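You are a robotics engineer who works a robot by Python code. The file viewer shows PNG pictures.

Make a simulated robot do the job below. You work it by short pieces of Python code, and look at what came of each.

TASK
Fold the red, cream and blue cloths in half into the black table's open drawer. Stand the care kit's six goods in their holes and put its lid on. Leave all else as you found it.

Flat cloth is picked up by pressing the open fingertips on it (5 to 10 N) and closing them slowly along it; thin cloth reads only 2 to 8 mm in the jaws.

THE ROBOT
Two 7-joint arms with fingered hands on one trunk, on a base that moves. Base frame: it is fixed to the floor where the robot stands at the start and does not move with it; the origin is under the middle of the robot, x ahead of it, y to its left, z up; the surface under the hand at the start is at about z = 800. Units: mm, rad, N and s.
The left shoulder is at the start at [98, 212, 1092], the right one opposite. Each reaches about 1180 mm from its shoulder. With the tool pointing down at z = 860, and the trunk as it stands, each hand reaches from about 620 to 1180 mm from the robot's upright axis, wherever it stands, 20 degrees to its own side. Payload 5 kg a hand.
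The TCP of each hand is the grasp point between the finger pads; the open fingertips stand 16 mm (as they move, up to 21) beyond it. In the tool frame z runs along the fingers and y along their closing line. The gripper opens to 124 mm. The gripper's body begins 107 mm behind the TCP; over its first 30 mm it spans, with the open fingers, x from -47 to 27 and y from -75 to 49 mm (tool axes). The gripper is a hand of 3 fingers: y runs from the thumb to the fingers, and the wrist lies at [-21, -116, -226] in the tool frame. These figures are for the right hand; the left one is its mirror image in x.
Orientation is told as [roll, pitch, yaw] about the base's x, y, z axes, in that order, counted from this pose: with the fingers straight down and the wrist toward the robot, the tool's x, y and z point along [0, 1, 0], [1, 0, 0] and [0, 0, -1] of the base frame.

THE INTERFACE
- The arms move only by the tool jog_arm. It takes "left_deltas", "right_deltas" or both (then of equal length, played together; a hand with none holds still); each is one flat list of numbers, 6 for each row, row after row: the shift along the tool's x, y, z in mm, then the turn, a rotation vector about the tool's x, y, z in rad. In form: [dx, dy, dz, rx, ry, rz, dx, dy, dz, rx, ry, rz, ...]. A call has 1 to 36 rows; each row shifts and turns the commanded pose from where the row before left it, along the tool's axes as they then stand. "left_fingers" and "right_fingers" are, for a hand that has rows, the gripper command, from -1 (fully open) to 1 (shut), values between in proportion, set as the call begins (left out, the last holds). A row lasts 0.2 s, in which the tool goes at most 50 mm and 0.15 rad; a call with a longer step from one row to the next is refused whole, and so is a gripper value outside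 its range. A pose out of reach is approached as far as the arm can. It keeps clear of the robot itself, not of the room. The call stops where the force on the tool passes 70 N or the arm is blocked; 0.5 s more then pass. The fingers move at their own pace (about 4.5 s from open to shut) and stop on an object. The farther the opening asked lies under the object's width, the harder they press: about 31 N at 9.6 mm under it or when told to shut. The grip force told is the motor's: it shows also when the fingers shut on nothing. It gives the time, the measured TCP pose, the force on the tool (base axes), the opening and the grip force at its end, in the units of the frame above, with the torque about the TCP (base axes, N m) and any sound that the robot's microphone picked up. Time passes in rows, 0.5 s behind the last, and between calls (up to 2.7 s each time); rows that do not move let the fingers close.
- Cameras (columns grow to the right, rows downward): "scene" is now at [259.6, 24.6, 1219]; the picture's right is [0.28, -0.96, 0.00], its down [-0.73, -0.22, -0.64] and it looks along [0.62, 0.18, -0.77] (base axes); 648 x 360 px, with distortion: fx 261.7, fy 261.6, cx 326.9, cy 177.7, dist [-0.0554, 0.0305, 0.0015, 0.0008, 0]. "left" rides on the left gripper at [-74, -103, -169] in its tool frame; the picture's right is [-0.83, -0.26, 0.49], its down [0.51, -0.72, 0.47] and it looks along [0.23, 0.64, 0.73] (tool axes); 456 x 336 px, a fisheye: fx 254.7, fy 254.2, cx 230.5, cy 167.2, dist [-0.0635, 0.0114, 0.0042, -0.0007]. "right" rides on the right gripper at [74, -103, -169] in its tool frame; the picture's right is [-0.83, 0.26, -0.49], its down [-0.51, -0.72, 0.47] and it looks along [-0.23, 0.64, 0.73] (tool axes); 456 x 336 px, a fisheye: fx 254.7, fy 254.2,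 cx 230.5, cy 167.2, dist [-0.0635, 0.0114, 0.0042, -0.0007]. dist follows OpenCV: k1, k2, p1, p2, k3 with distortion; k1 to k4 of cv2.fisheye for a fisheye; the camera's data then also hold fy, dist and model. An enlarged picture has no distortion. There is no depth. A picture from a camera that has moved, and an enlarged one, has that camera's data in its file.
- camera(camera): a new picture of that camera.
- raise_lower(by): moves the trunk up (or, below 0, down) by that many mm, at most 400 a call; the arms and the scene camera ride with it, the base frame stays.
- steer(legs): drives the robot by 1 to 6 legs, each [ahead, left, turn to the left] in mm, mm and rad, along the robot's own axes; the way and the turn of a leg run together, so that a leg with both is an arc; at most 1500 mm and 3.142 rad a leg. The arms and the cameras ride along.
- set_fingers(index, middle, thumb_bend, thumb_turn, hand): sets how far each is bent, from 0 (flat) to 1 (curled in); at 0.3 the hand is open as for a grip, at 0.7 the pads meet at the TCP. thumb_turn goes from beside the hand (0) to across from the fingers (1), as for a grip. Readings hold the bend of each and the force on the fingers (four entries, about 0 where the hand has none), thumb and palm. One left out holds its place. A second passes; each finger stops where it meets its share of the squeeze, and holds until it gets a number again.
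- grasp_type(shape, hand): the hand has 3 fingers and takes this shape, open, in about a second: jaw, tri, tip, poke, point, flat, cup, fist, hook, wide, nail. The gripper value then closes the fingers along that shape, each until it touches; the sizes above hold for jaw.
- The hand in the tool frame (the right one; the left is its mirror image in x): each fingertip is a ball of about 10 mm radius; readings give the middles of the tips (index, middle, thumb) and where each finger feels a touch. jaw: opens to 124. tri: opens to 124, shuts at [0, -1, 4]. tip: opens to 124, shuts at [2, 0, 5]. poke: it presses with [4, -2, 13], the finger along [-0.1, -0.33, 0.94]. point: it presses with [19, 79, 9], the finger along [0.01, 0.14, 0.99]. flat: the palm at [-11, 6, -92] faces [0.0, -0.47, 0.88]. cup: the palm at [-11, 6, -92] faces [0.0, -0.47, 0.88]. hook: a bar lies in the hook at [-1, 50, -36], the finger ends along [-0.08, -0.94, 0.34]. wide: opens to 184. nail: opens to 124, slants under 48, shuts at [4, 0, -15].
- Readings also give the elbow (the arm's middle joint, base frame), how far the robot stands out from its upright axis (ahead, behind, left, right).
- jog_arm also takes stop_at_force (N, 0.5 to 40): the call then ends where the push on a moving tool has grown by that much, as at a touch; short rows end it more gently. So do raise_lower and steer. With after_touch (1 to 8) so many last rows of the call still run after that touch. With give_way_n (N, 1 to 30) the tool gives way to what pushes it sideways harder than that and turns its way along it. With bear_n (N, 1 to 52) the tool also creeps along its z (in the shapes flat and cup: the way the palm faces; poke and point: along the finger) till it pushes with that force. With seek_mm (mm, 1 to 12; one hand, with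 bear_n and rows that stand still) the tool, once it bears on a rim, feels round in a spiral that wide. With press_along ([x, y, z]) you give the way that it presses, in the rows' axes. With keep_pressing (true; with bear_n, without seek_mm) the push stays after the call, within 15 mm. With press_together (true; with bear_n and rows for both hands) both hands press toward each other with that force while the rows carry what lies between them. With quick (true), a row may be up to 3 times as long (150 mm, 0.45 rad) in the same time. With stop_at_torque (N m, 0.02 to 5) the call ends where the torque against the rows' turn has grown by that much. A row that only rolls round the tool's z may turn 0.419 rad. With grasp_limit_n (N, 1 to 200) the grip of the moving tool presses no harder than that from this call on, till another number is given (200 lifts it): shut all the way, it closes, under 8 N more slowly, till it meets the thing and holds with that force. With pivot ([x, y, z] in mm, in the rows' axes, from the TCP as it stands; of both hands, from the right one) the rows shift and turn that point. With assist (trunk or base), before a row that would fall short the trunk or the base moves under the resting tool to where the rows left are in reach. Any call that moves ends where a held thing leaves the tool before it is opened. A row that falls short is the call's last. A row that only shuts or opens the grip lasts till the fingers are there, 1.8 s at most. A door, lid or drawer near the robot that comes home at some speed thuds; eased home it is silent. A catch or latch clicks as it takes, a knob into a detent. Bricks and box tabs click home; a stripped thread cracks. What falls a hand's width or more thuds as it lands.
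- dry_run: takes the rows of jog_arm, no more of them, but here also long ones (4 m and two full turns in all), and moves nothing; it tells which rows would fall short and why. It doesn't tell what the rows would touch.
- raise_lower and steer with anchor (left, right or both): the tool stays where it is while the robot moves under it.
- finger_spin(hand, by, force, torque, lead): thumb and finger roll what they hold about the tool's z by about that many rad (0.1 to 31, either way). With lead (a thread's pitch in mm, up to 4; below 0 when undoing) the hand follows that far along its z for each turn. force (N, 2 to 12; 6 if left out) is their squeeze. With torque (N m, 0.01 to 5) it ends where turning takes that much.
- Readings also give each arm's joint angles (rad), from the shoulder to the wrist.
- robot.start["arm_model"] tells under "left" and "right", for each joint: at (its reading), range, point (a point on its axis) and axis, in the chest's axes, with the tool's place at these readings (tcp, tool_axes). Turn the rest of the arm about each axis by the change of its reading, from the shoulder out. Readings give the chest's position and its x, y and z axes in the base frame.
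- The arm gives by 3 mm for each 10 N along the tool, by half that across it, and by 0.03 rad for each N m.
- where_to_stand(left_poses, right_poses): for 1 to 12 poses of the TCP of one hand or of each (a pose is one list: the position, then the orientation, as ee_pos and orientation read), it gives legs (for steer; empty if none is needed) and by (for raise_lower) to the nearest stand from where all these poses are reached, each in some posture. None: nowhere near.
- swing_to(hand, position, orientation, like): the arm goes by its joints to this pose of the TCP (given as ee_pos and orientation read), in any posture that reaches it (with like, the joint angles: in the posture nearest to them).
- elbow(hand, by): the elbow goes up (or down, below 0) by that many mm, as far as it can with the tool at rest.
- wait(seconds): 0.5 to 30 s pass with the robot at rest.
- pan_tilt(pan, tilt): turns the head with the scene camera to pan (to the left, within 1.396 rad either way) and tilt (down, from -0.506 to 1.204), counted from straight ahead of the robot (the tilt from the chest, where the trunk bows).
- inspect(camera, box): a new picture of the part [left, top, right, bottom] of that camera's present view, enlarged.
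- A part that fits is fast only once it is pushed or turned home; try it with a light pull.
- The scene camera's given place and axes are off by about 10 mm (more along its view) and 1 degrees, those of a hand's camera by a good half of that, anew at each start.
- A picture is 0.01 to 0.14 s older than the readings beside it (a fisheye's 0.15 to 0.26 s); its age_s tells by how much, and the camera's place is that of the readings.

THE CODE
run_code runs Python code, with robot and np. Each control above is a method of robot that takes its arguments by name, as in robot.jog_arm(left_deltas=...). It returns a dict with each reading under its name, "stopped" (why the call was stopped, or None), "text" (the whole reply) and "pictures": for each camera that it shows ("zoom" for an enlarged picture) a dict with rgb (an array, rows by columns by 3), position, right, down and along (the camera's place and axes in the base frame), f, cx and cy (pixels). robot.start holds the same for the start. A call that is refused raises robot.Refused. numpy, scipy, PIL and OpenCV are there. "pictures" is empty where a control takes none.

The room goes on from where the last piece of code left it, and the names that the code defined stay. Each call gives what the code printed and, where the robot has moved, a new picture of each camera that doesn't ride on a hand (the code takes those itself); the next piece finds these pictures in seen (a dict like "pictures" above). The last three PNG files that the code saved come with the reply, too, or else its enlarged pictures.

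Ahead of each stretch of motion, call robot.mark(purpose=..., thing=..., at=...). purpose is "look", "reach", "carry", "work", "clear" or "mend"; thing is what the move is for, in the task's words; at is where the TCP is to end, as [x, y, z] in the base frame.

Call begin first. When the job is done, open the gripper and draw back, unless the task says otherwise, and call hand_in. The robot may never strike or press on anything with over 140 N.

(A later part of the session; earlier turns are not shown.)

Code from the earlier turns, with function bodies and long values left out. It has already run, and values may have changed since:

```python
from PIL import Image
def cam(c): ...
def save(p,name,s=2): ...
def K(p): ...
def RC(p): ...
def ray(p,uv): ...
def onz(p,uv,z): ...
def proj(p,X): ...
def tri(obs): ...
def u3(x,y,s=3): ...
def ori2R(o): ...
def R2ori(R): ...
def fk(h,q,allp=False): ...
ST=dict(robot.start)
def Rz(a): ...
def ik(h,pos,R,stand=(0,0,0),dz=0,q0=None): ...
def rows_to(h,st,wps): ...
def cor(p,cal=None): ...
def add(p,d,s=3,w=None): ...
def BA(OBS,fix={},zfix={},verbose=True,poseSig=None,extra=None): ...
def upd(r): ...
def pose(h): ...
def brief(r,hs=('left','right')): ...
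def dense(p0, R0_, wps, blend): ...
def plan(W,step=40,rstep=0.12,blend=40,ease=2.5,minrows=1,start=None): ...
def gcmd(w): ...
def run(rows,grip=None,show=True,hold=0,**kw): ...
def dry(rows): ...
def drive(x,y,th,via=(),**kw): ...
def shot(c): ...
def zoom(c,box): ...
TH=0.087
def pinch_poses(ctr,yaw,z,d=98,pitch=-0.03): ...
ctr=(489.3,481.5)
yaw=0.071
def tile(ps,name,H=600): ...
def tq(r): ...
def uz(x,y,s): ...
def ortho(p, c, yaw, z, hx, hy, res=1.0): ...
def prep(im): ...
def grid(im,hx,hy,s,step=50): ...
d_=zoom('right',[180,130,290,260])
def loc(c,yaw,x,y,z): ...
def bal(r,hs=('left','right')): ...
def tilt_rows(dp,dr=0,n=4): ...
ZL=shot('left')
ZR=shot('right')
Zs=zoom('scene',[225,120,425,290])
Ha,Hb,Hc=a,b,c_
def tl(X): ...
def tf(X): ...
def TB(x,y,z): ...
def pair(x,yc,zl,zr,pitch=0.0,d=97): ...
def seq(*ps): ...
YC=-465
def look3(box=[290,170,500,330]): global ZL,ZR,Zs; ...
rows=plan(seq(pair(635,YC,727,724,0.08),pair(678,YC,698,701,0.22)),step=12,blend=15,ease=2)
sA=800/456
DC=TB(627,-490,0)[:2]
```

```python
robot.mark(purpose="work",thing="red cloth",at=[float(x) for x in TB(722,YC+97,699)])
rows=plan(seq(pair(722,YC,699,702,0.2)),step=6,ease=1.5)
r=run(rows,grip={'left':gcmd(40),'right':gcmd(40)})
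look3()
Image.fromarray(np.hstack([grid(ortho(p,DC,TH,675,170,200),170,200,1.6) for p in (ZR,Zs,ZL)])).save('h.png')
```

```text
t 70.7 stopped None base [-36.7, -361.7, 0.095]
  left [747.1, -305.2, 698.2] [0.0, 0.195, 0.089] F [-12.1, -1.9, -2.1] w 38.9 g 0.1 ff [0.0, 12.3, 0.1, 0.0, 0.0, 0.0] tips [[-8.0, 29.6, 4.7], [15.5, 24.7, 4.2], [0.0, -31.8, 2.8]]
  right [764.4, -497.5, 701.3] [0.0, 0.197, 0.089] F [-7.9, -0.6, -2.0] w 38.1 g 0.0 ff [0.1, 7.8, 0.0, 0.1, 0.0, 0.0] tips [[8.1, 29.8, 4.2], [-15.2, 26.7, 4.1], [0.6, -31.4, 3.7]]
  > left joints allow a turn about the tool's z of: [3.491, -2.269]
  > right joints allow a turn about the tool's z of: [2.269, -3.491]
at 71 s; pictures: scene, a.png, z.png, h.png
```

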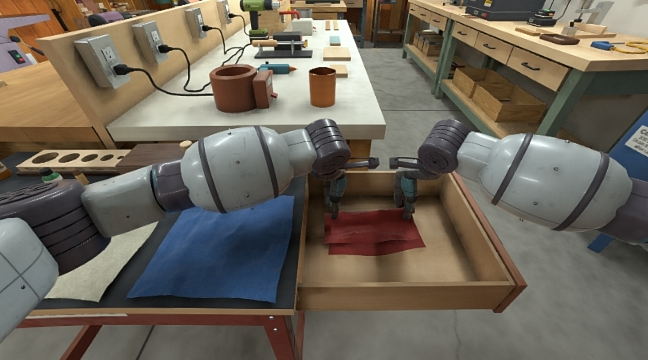

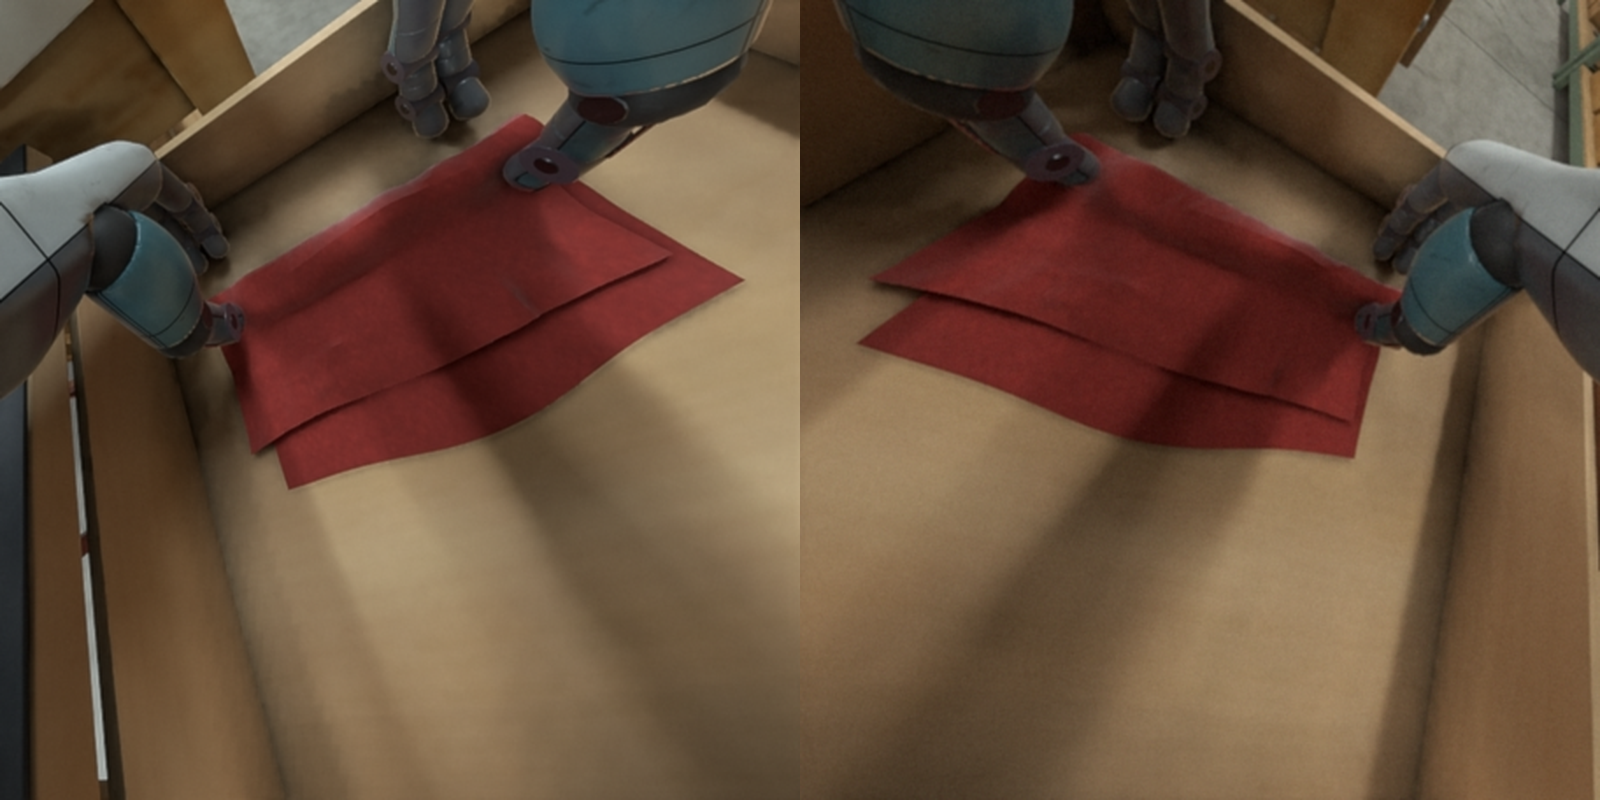

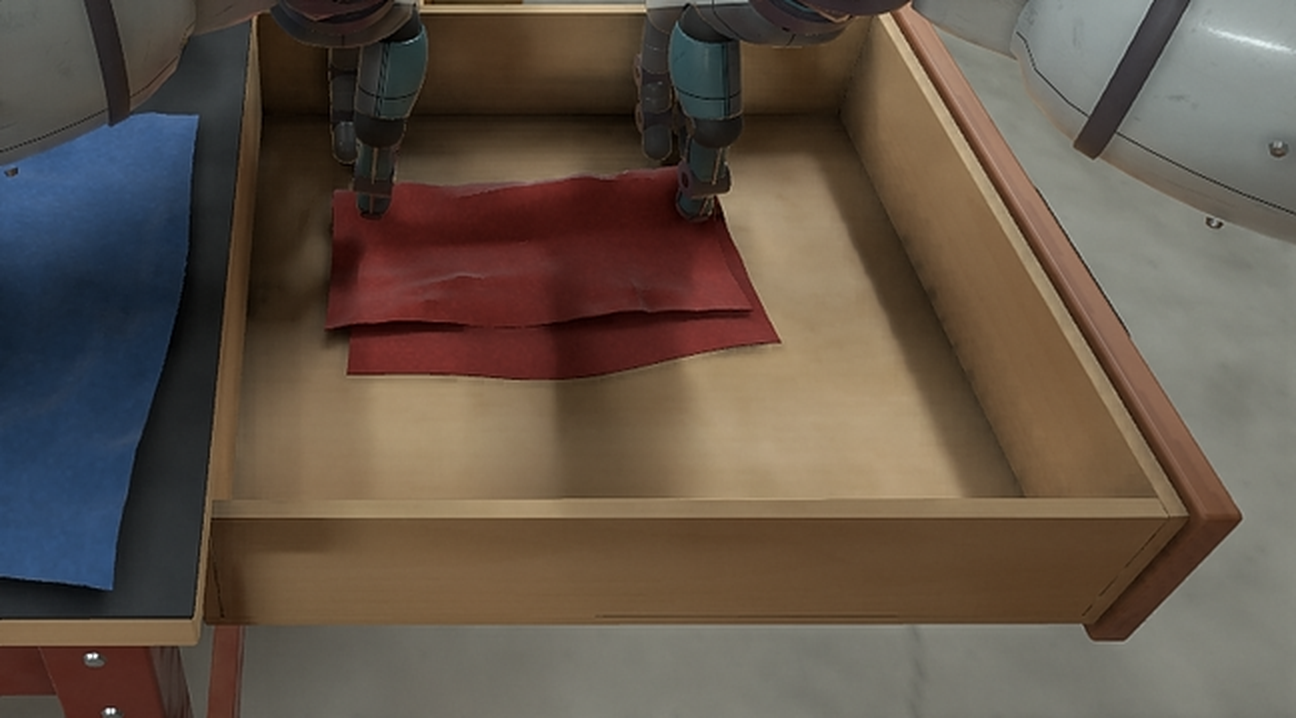

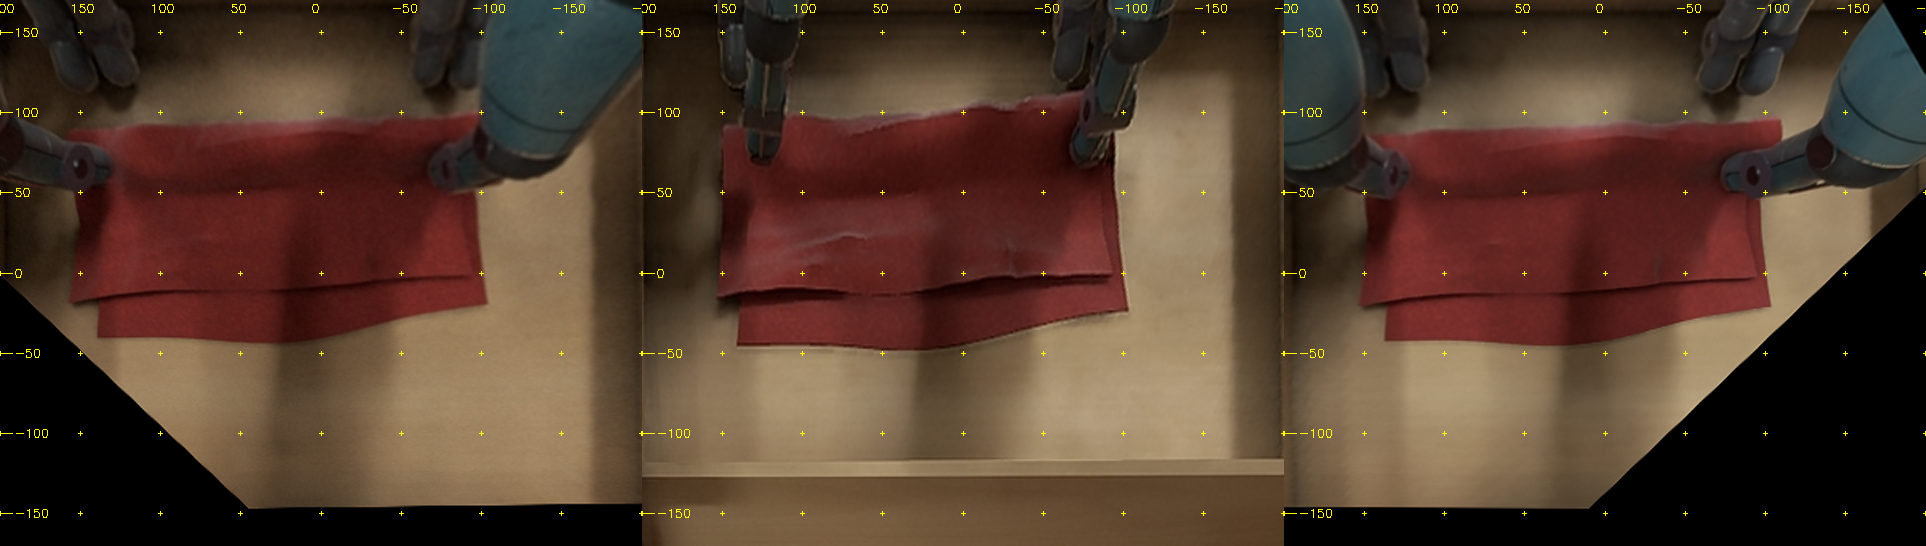

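```python
robot.mark(purpose="clear",thing="red cloth",at=[float(x) for x in TB(680,YC+97,725)])
rows=plan(seq(pair(710,YC,712,715,0.15),pair(675,YC,725,728,0.0)),step=14,blend=8,ease=1.5)
r=run(rows)
look3([300,190,450,275])
Image.fromarray(np.hstack([grid(ortho(p,DC,TH,675,170,200),170,200,1.6) for p in (ZR,Zs,ZL)])).save('h.png')
```

```text
t 72.4 stopped None base [-36.4, -361.6, 0.095]
  left [708.0, -306.4, 725.5] [0.002, 0.005, 0.087] F [-0.2, -0.1, 0.2] w 41.4 g 0.1 ff [0.0, 0.1, 0.1, 0.0, 0.1, 0.0] tips [[-8.0, 29.6, 4.7], [15.5, 30.2, 4.3], [0.0, -31.8, 2.8]]
  right [725.2, -501.3, 728.9] [0.003, 0.002, 0.082] F [-0.1, 0.0, -0.3] w 40.0 g 0.1 ff [0.0, 0.0, 0.1, 0.0, 0.0, 0.0] tips [[8.1, 29.8, 4.2], [-14.7, 29.8, 4.7], [0.6, -31.4, 3.7]]
  > left joints allow a turn about the tool's z of: [4.014, -1.745]
  > right joints allow a turn about the tool's z of: [1.92, -3.84]
at 72 s; pictures: scene, a.png, z.png, h.png
```

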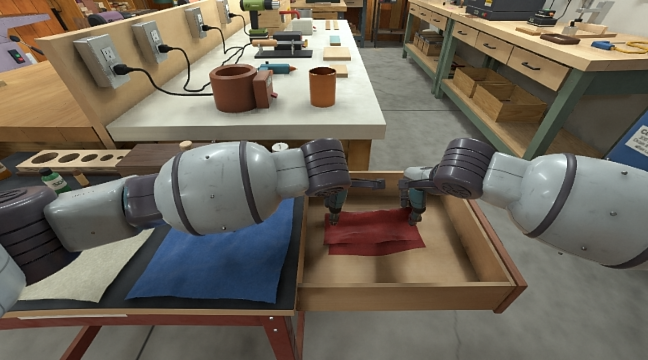

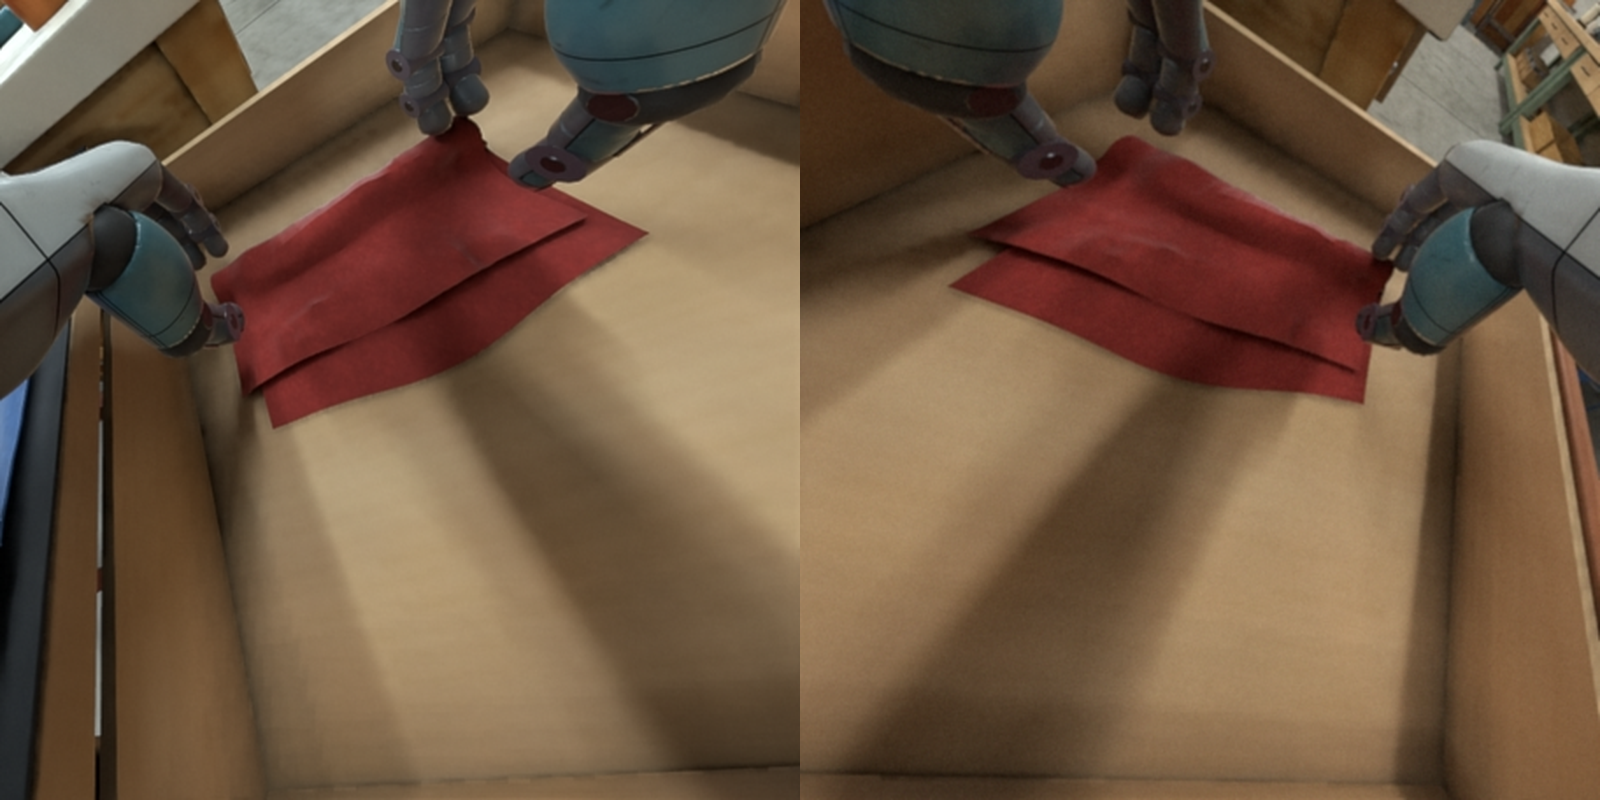

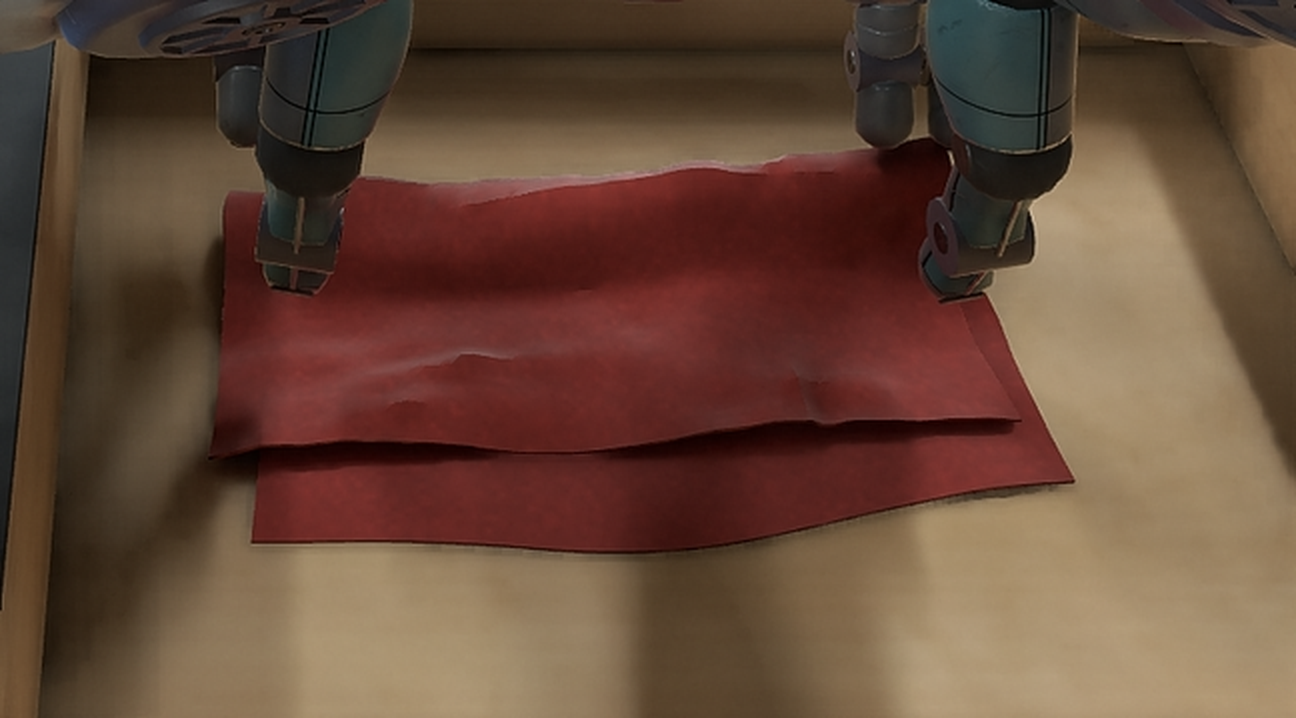

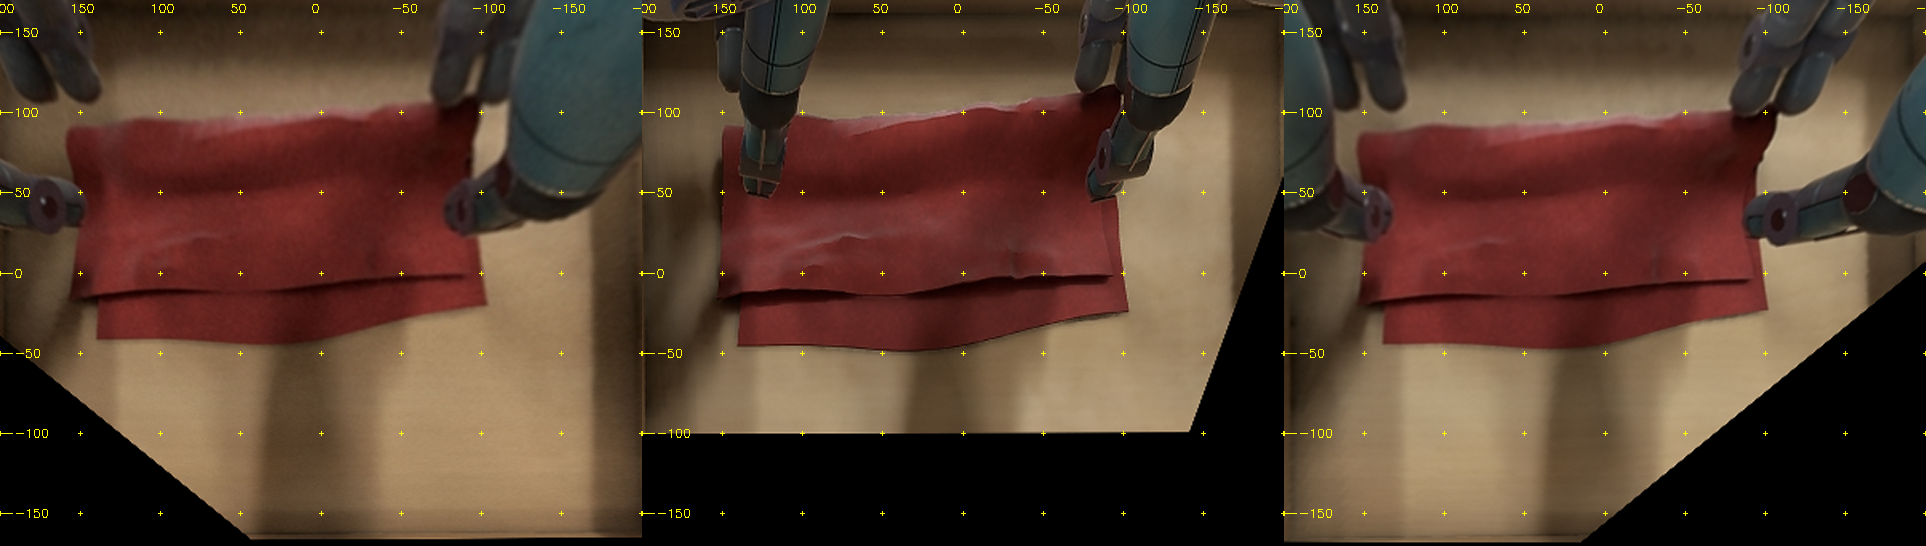

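```python
for nm,ob in {'fold L':[(Zs,uz(226,193,2)),(ZL,uz(213,277,sA)),(ZR,uz(1122-800,138,sA))],'fold R':[(Zs,uz(945,140,2)),(ZL,uz(470,118,sA))],
 'top L':[(Zs,uz(208,459,2)),(ZL,uz(244,396,sA)),(ZR,uz(972-800,234,sA))],'bot L':[(Zs,uz(251,543,2)),(ZL,uz(273,429,sA)),(ZR,uz(948-800,287,sA))],
 'top R':[(Zs,uz(1021,421,2)),(ZL,uz(587,217,sA)),(ZR,uz(1357-800,372,sA))],'bot R':[(Zs,uz(1075,482,2)),(ZL,uz(649,233,sA)),(ZR,uz(1364-800,404,sA))]}.items():
    X,res=tri([(cor(p),u) for p,u in ob]); print(nm,tf(X),res)
def zoom_at(c,X,half):
    p=shot(c); u=proj(cor(p),X); H_,W_=p['rgb'].shape[:2]
    hw=half*(648/360 if c=='scene' else 1); x0=np.clip(u[0]-hw,0,W_-2*hw); y0=np.clip(u[1]-half,0,H_-2*half)
    return zoom(c,[x0,y0,x0+2*hw,y0+2*half])
a=zoom_at('left',TB(690,-585,685),40);b=zoom_at('right',TB(690,-340,680),40)
def bright(p,g=0.65): return (255*(p['rgb']/255.)**g).astype(np.uint8)
tile([bright(a),bright(b)],'a.png',800)
```

```text
fold L [ 703.87 -342.22  688.31] [2.  3.1 1.8]
fold R [ 694.54 -566.79  722.7 ] [2.2 2.2]
top L [ 608.31 -336.66  677.27] [0.5 2.1 1.9]
bot L [ 583.44 -349.2   671.69] [0.2 1.5 1.6]
top R [ 624.05 -582.55  675.23] [1.1 1.3 1.2]
bot R [ 605.78 -596.13  670.51] [0.3 1.8 1.8]
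at 72 s; pictures: a.png
```

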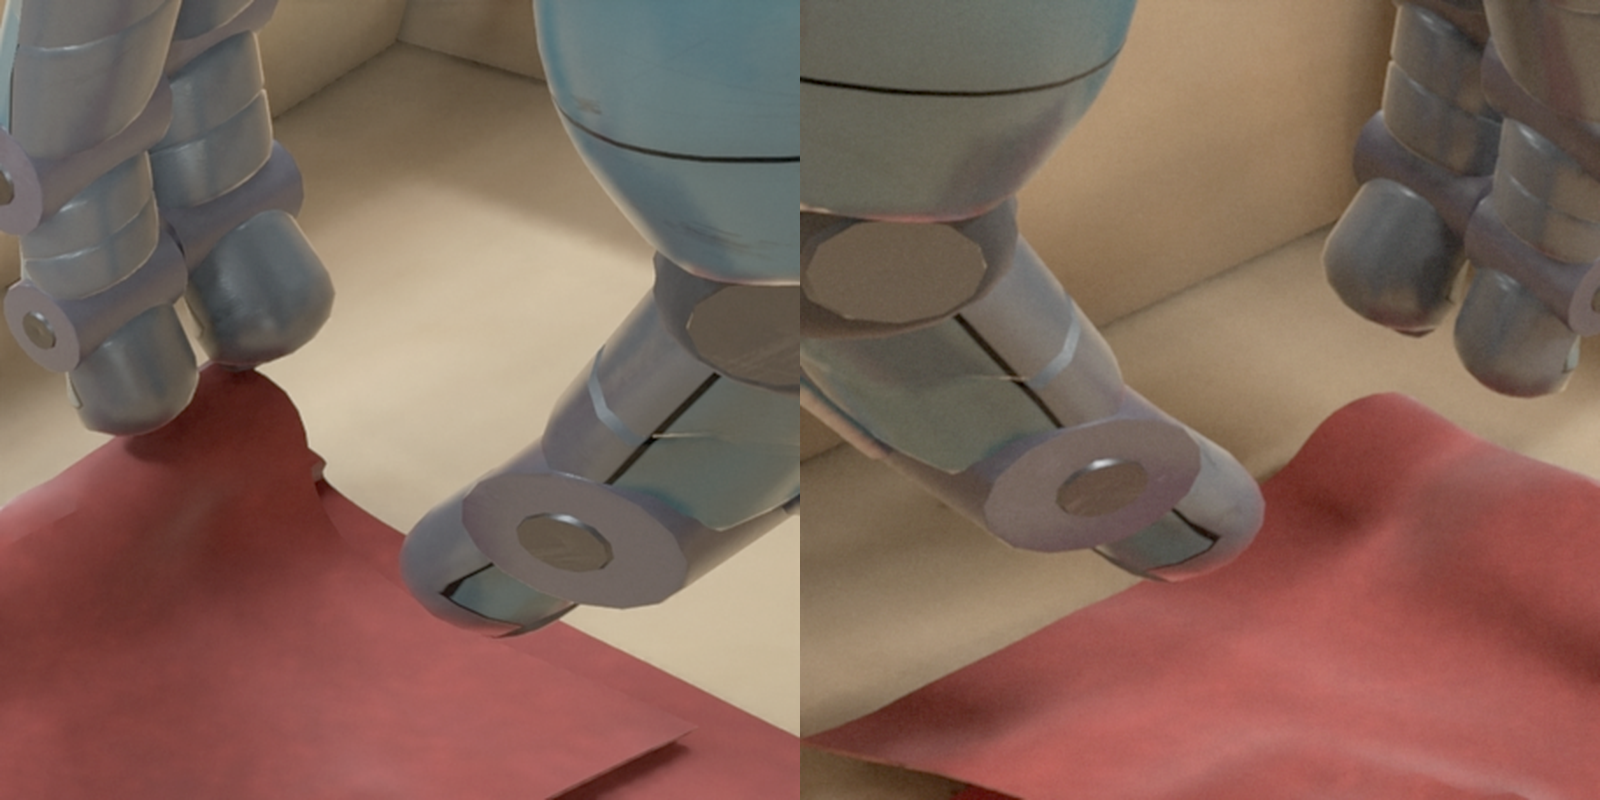

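```python
robot.mark(purpose="work",thing="red cloth",at=[float(x) for x in TB(690,-562,695)])
def Pz(x,y,z,pitch=0.0,yaw=0.0,roll=0.0): return (TB(x,y,z),ori2R([roll,pitch,TH+yaw]))
W={'right':[Pz(672,-560,740),Pz(645,-558,733),Pz(650,-558,712),Pz(690,-558,696)],
   'left':[Pz(670,-368,724,-0.03),Pz(664,-368,720,-0.08),Pz(658,-368,714,-0.14),Pz(653,-368,708,-0.2)]}
r=run(plan(W,step=[14,14,12,8],blend=8,ease=1.5))
look3([300,190,450,275])
```

```text
t 75.0 stopped None base [-36.5, -361.6, 0.095]
  right [735.9, -496.0, 696.0] [-0.005, -0.003, 0.091] F [-0.1, 0.0, -0.2] w 40.0 g 0.0 ff [0.0, 0.0, 0.0, 0.0, 0.0, 0.0] tips [[8.1, 29.8, 4.2], [-14.7, 29.8, 4.7], [0.6, -31.4, 3.7]]
  left [683.0, -309.7, 708.2] [-0.003, -0.197, 0.087] F [0.0, 0.2, 0.3] w 41.4 g 0.1 ff [0.0, 0.1, 0.0, 0.1, 0.0, 0.0] tips [[-8.0, 29.6, 4.7], [15.5, 30.2, 4.3], [0.0, -31.8, 2.8]]
  > left joints allow a turn about the tool's z of: [4.363, -0.873]
  > right joints allow a turn about the tool's z of: [1.92, -3.84]
at 75 s; pictures: scene, a.png, z.png
```

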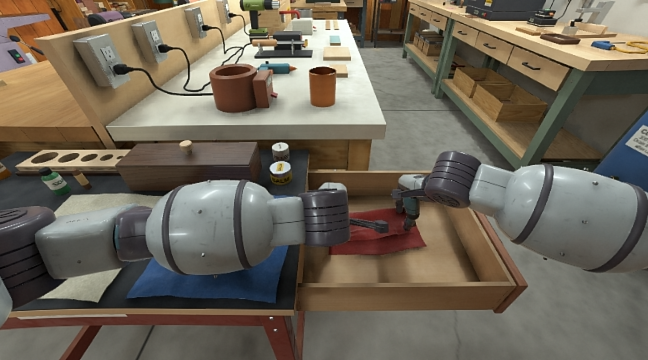

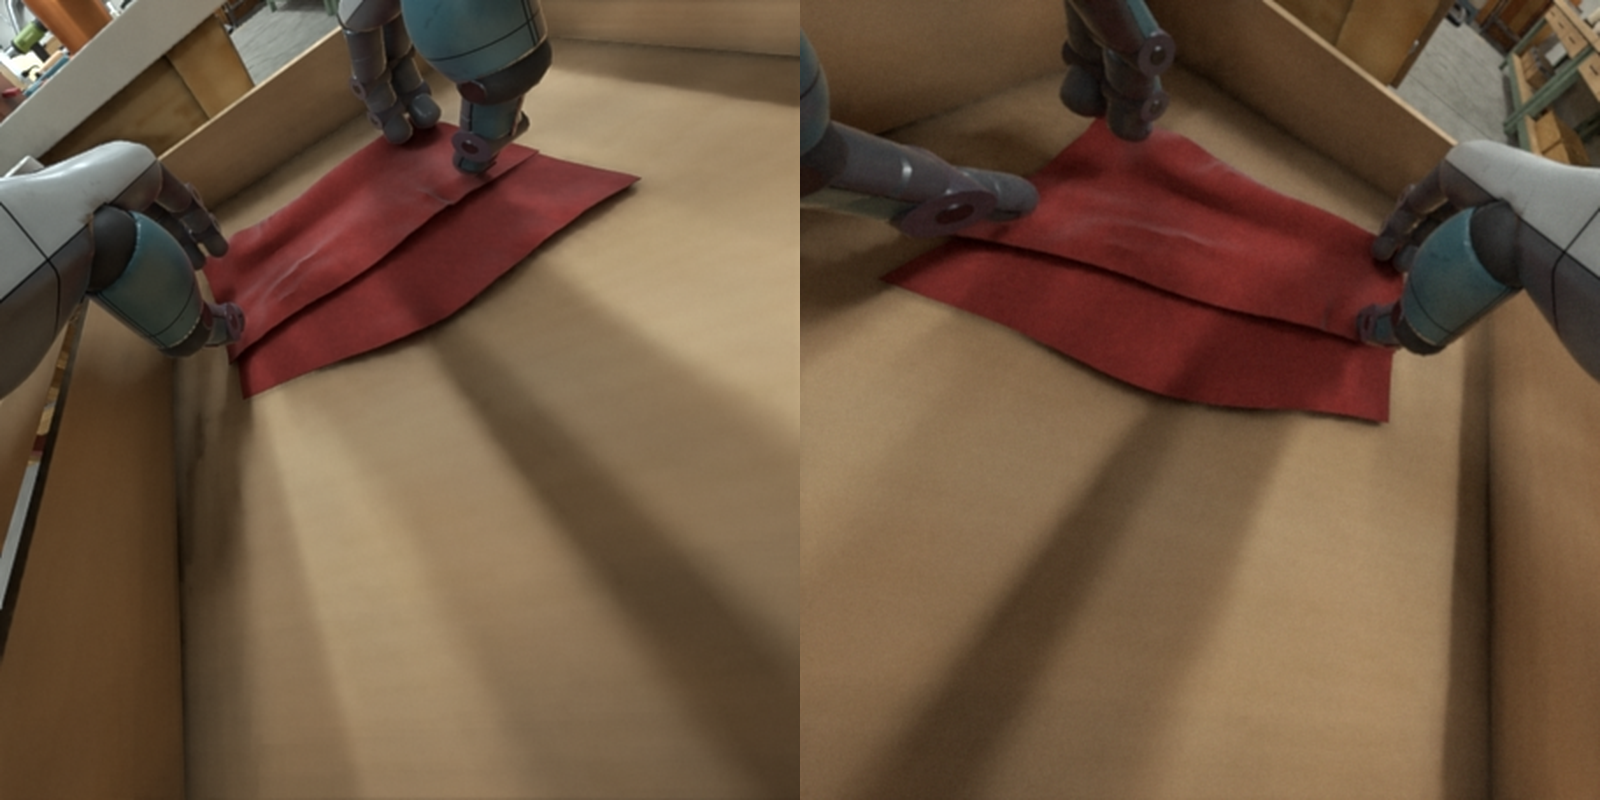

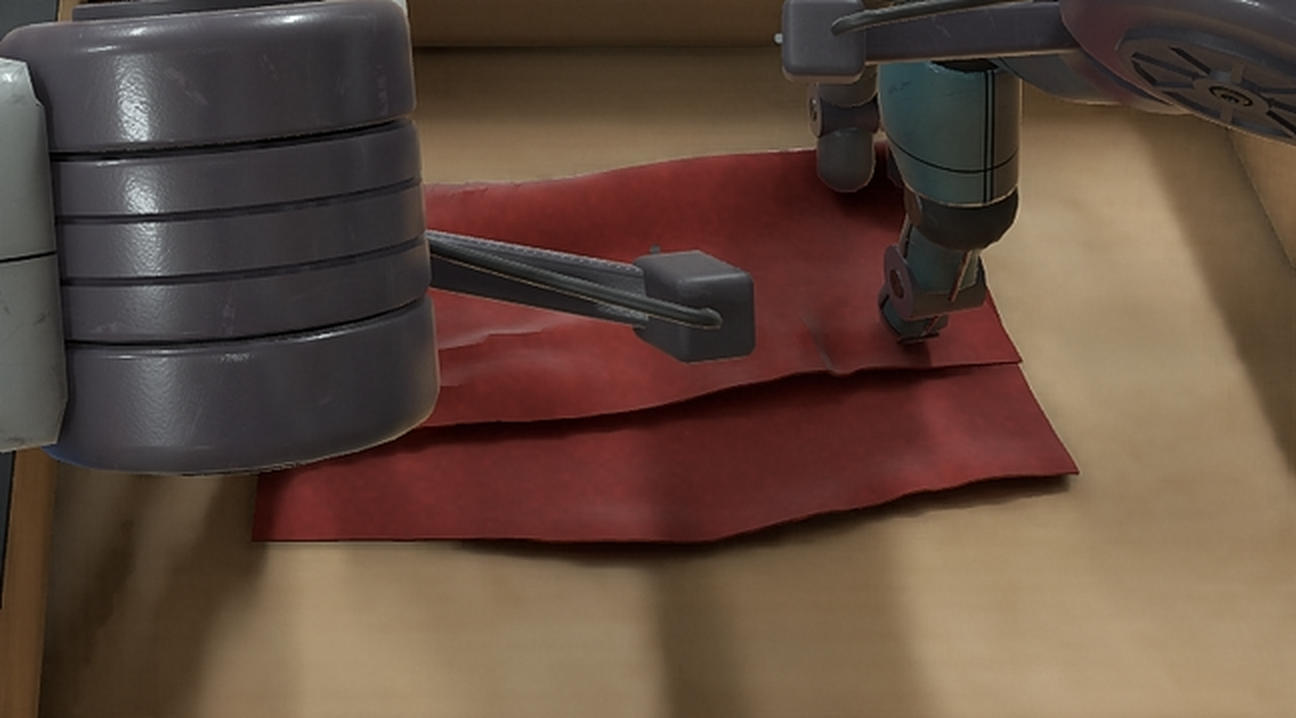

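```python
for nm,ob in {'top L':[(ZL,uz(231,362,sA))],'bot L':[(Zs,uz(252,541,2)),(ZL,uz(246,398,sA)),(ZR,uz(883-800,280,sA))],
 'top R':[(Zs,uz(1022,361,2)),(ZL,uz(539,150,sA))],'bot R':[(Zs,uz(1079,473,2)),(ZL,uz(641,177,sA)),(ZR,uz(1389-800,421,sA))]}.items():
    if len(ob)==1: print(nm,tf(onz(cor(ob[0][0]),ob[0][1],677)))
    else:
        X,res=tri([(cor(p),u) for p,u in ob]); print(nm,tf(X),res)
Image.fromarray(np.hstack([grid(ortho(p,DC,TH,675,170,200),170,200,1.6) for p in (ZR,Zs,ZL)])).save('h.png')
q=np.array(ST['left_joint angles']); T,A,Pj=fk('left',q,True); cp=np.array(ST['chest position']);cr=np.array(ST['chest axes']).T
print([tf(cr@p+cp).round(0) for p in Pj[3:]])
```

```text
top L [ 605.33 -349.28  677.  ]
bot L [ 586.14 -348.87  667.34] [0.5 2.6 2.7]
top R [ 645.56 -589.1   676.92] [0. 0.]
bot R [ 609.23 -599.42  669.96] [1.5 2.7 2. ]
[array([412.,  89., 918.]), array([461., -47., 905.]), array([ 496., -345.,  907.]), array([ 537., -346.,  871.])]
at 75 s; pictures: h.png
```

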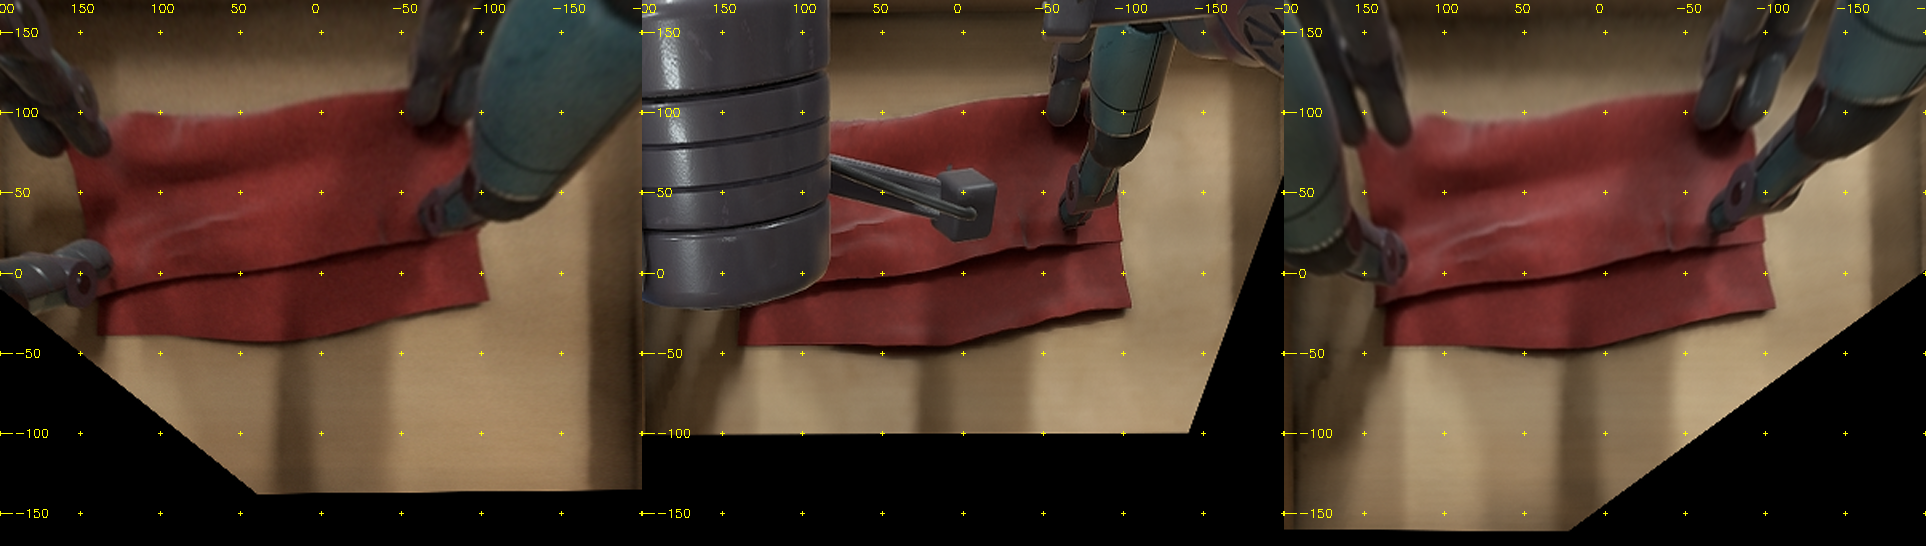

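```python
robot.mark(purpose="work",thing="red cloth",at=[float(x) for x in TB(625,-368,696)])
W={'left':[Pz(656,-372,700,-0.2)],'right':[Pz(689,-556,703,-0.2)]}
r=run(plan(W,step=8,rstep=0.07,ease=1),show=False)
Z4=np.zeros((5,6))
r=run({'left':Z4,'right':Z4},bear_n=3)
def slide(dl,dr,n,**kw):
    rows={}
    for h,d in (('left',dl),('right',dr)):
        if d is None: continue
        v=pose(h)[1].T@TB(d[0],d[1],0)/n; rows[h]=np.tile(np.r_[v,0,0,0],(n,1))
    return run(rows,**kw)
r=slide((-15,0),(-22,-2),5,bear_n=3)
look3([300,190,450,275])
Image.fromarray(np.hstack([grid(ortho(p,DC,TH,675,170,200),170,200,1.6) for p in (ZR,Zs,ZL)])).save('h.png')
```

```text
t 77.7 stopped None base [-36.5, -361.6, 0.095]
  left [686.9, -314.0, 695.1] [-0.004, -0.206, 0.087] F [-0.1, 0.0, 0.6] w 41.4 g 0.0 ff [0.0, 0.0, 0.0, 0.0, 0.1, 0.0] tips [[-8.0, 29.6, 4.7], [15.5, 30.2, 4.3], [0.0, -31.8, 2.8]]
  right [734.9, -493.8, 697.3] [0.001, -0.199, 0.088] F [-0.6, 0.0, 1.1] w 40.0 g 0.1 ff [0.0, 0.0, 0.0, 0.1, 0.1, 0.1] tips [[8.1, 29.8, 4.2], [-14.7, 29.8, 4.7], [-0.9, -31.0, 3.9]]
  > left joints allow a turn about the tool's z of: [1.396, -0.698]
  > right joints allow a turn about the tool's z of: [1.92, -4.014]
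t 79.2 stopped None base [-36.5, -361.6, 0.095]
  left [673.7, -315.2, 693.4] [-0.005, -0.206, 0.089] F [1.0, -0.1, 4.2] w 38.9 g 0.1 ff [0.0, 0.0, 0.1, 0.1, 0.1, 0.1] tips [[-8.0, 29.6, 4.7], [15.5, 30.2, 4.3], [0.2, -29.5, 4.2]]
  right [714.0, -497.2, 696.1] [0.003, -0.199, 0.088] F [1.7, 0.5, 5.6] w 41.1 g 0.1 ff [0.0, 0.0, 0.0, 0.0, 0.0, 0.0] tips [[8.1, 29.8, 4.2], [-14.7, 29.8, 4.7], [-0.6, -29.3, 3.3]]
  > left joints allow a turn about the tool's z of: [1.396, -0.698]
  > right joints allow a turn about the tool's z of: [1.745, -4.189]
at 79 s; pictures: scene, a.png, z.png, h.png
```

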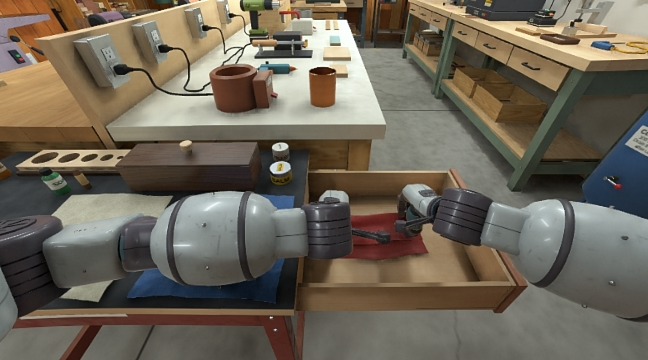

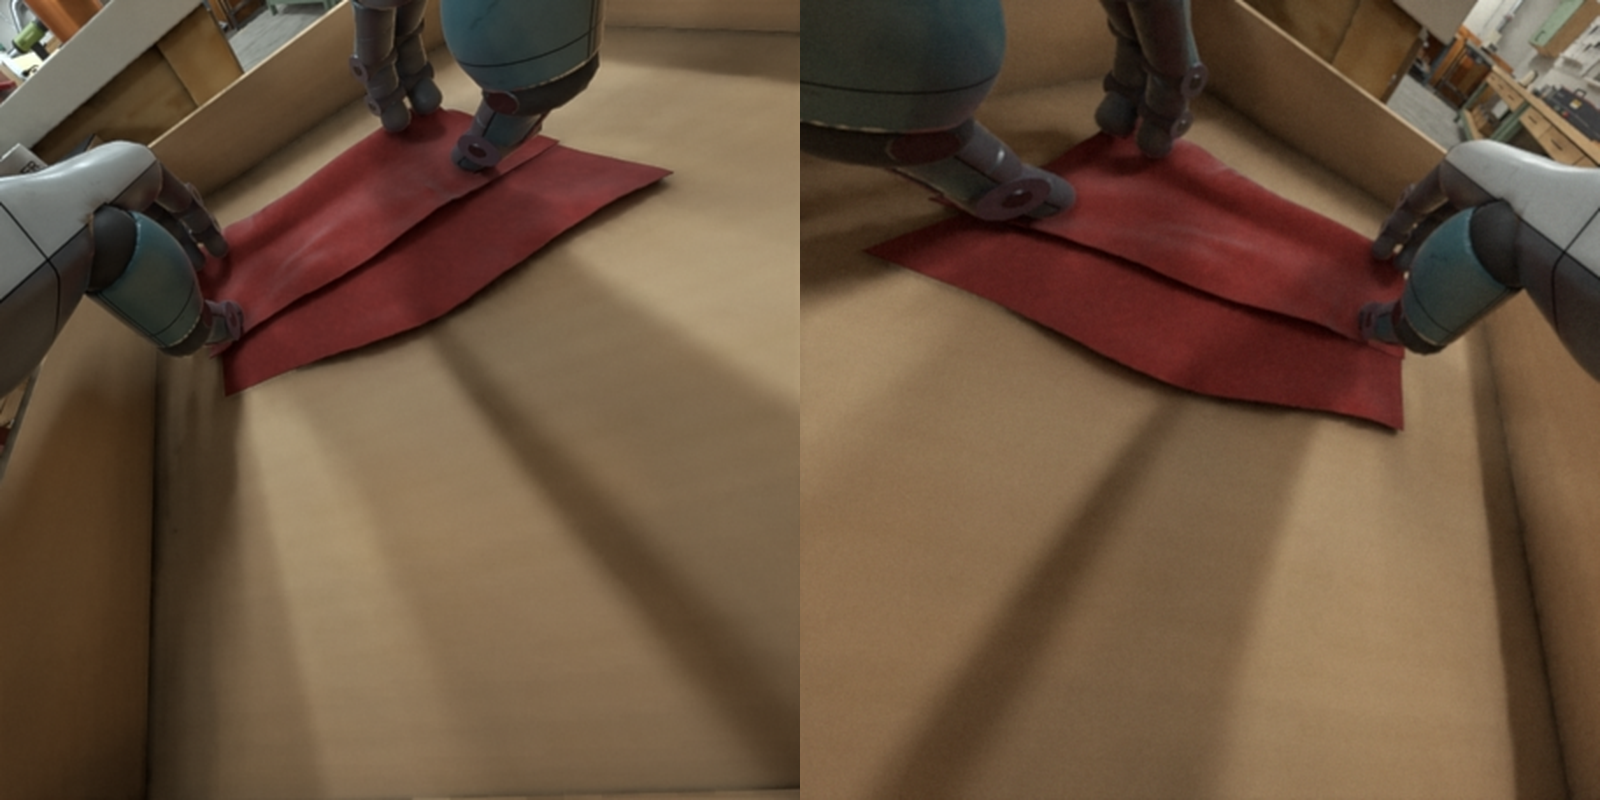

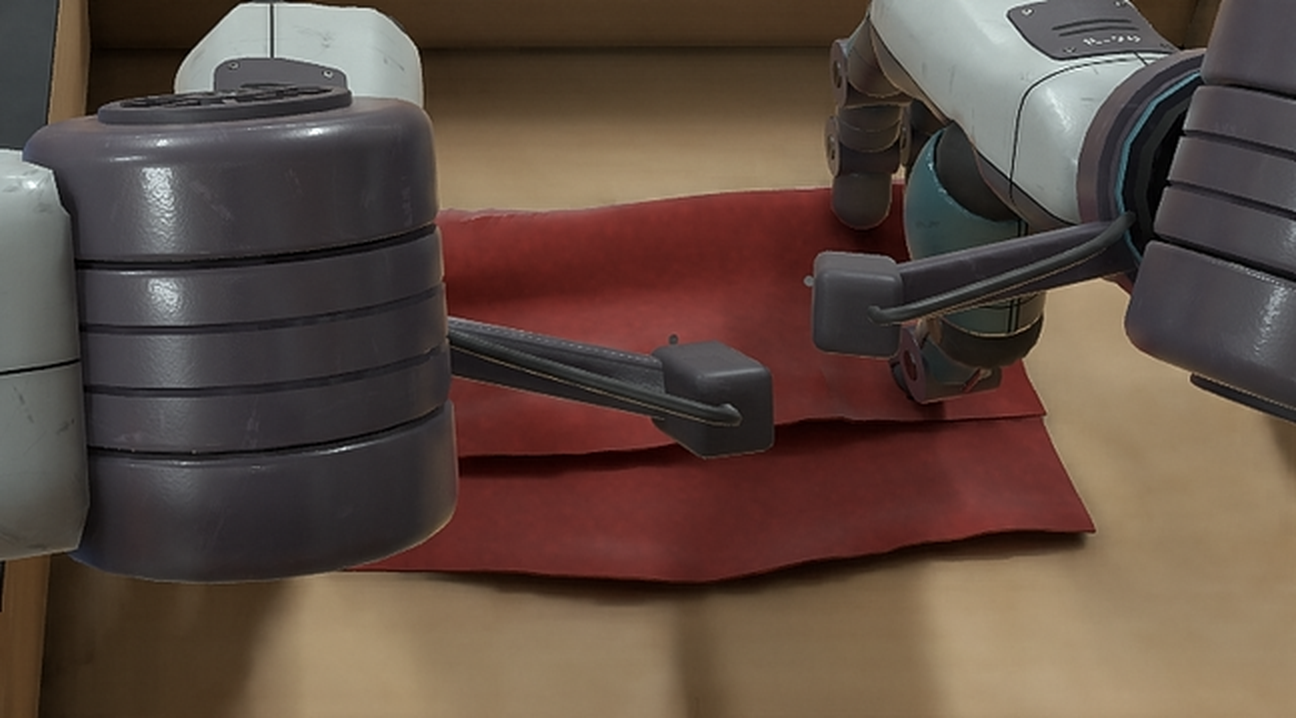

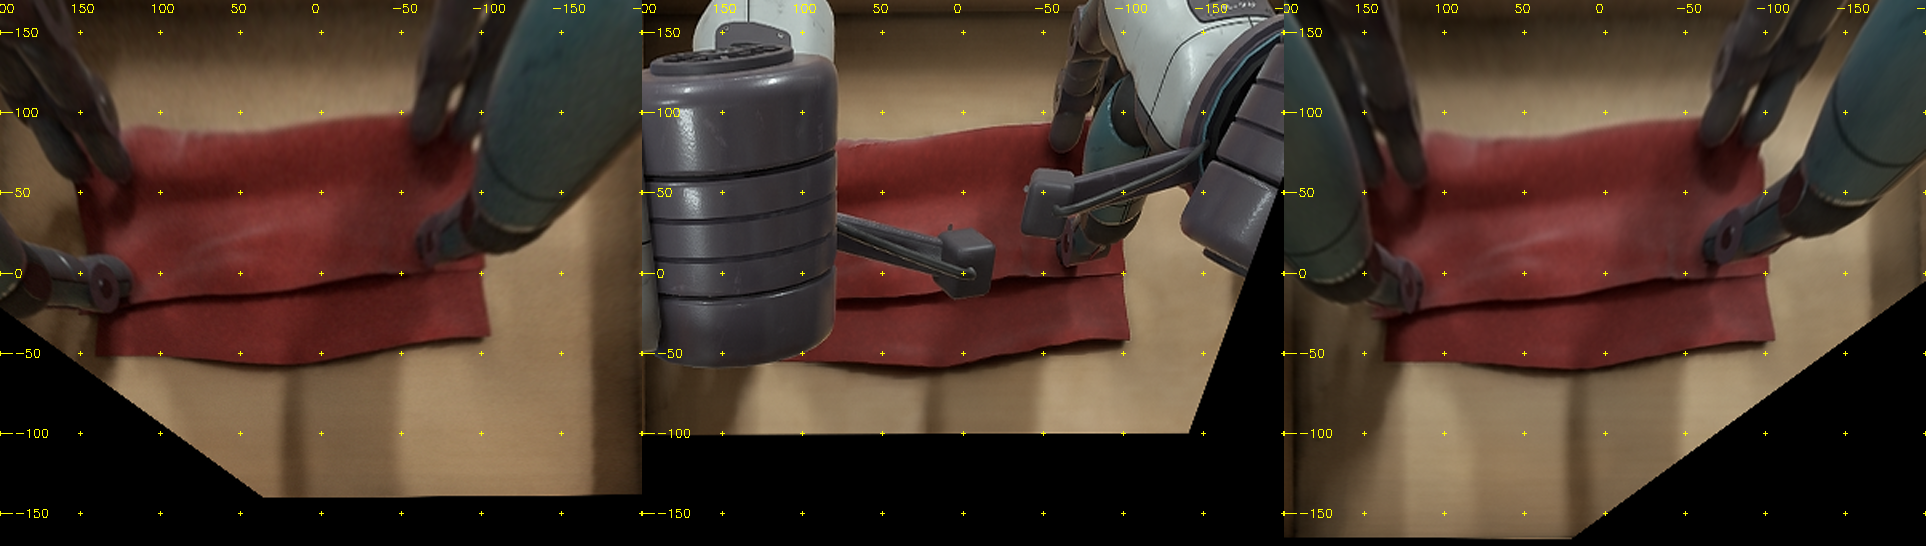

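```python
import os,glob
fs=sorted(glob.glob('*zoom*.png')); print(len(fs)); print(fs)
im=Image.open(fs[20]); print(im.size, im.info)
```

```text
0
[]
Traceback (most recent call last):
  File "code48", line 4, in <module>
    im=Image.open(fs[20]); print(im.size, im.info)
                  ~~^^^^
IndexError: list index out of range
at 79 s; pictures: none, as the robot has not moved
```

```python
cc=loc(ctr,yaw,0,-75,0)
im=ortho(d_,cc,yaw,806,45,55,res=0.1)
Image.fromarray(grid(im,45,55,1.2,step=10)).save('h.png')
save(Hc,'z.png',3)
```

```text
at 79 s; pictures: h.png, z.png
```

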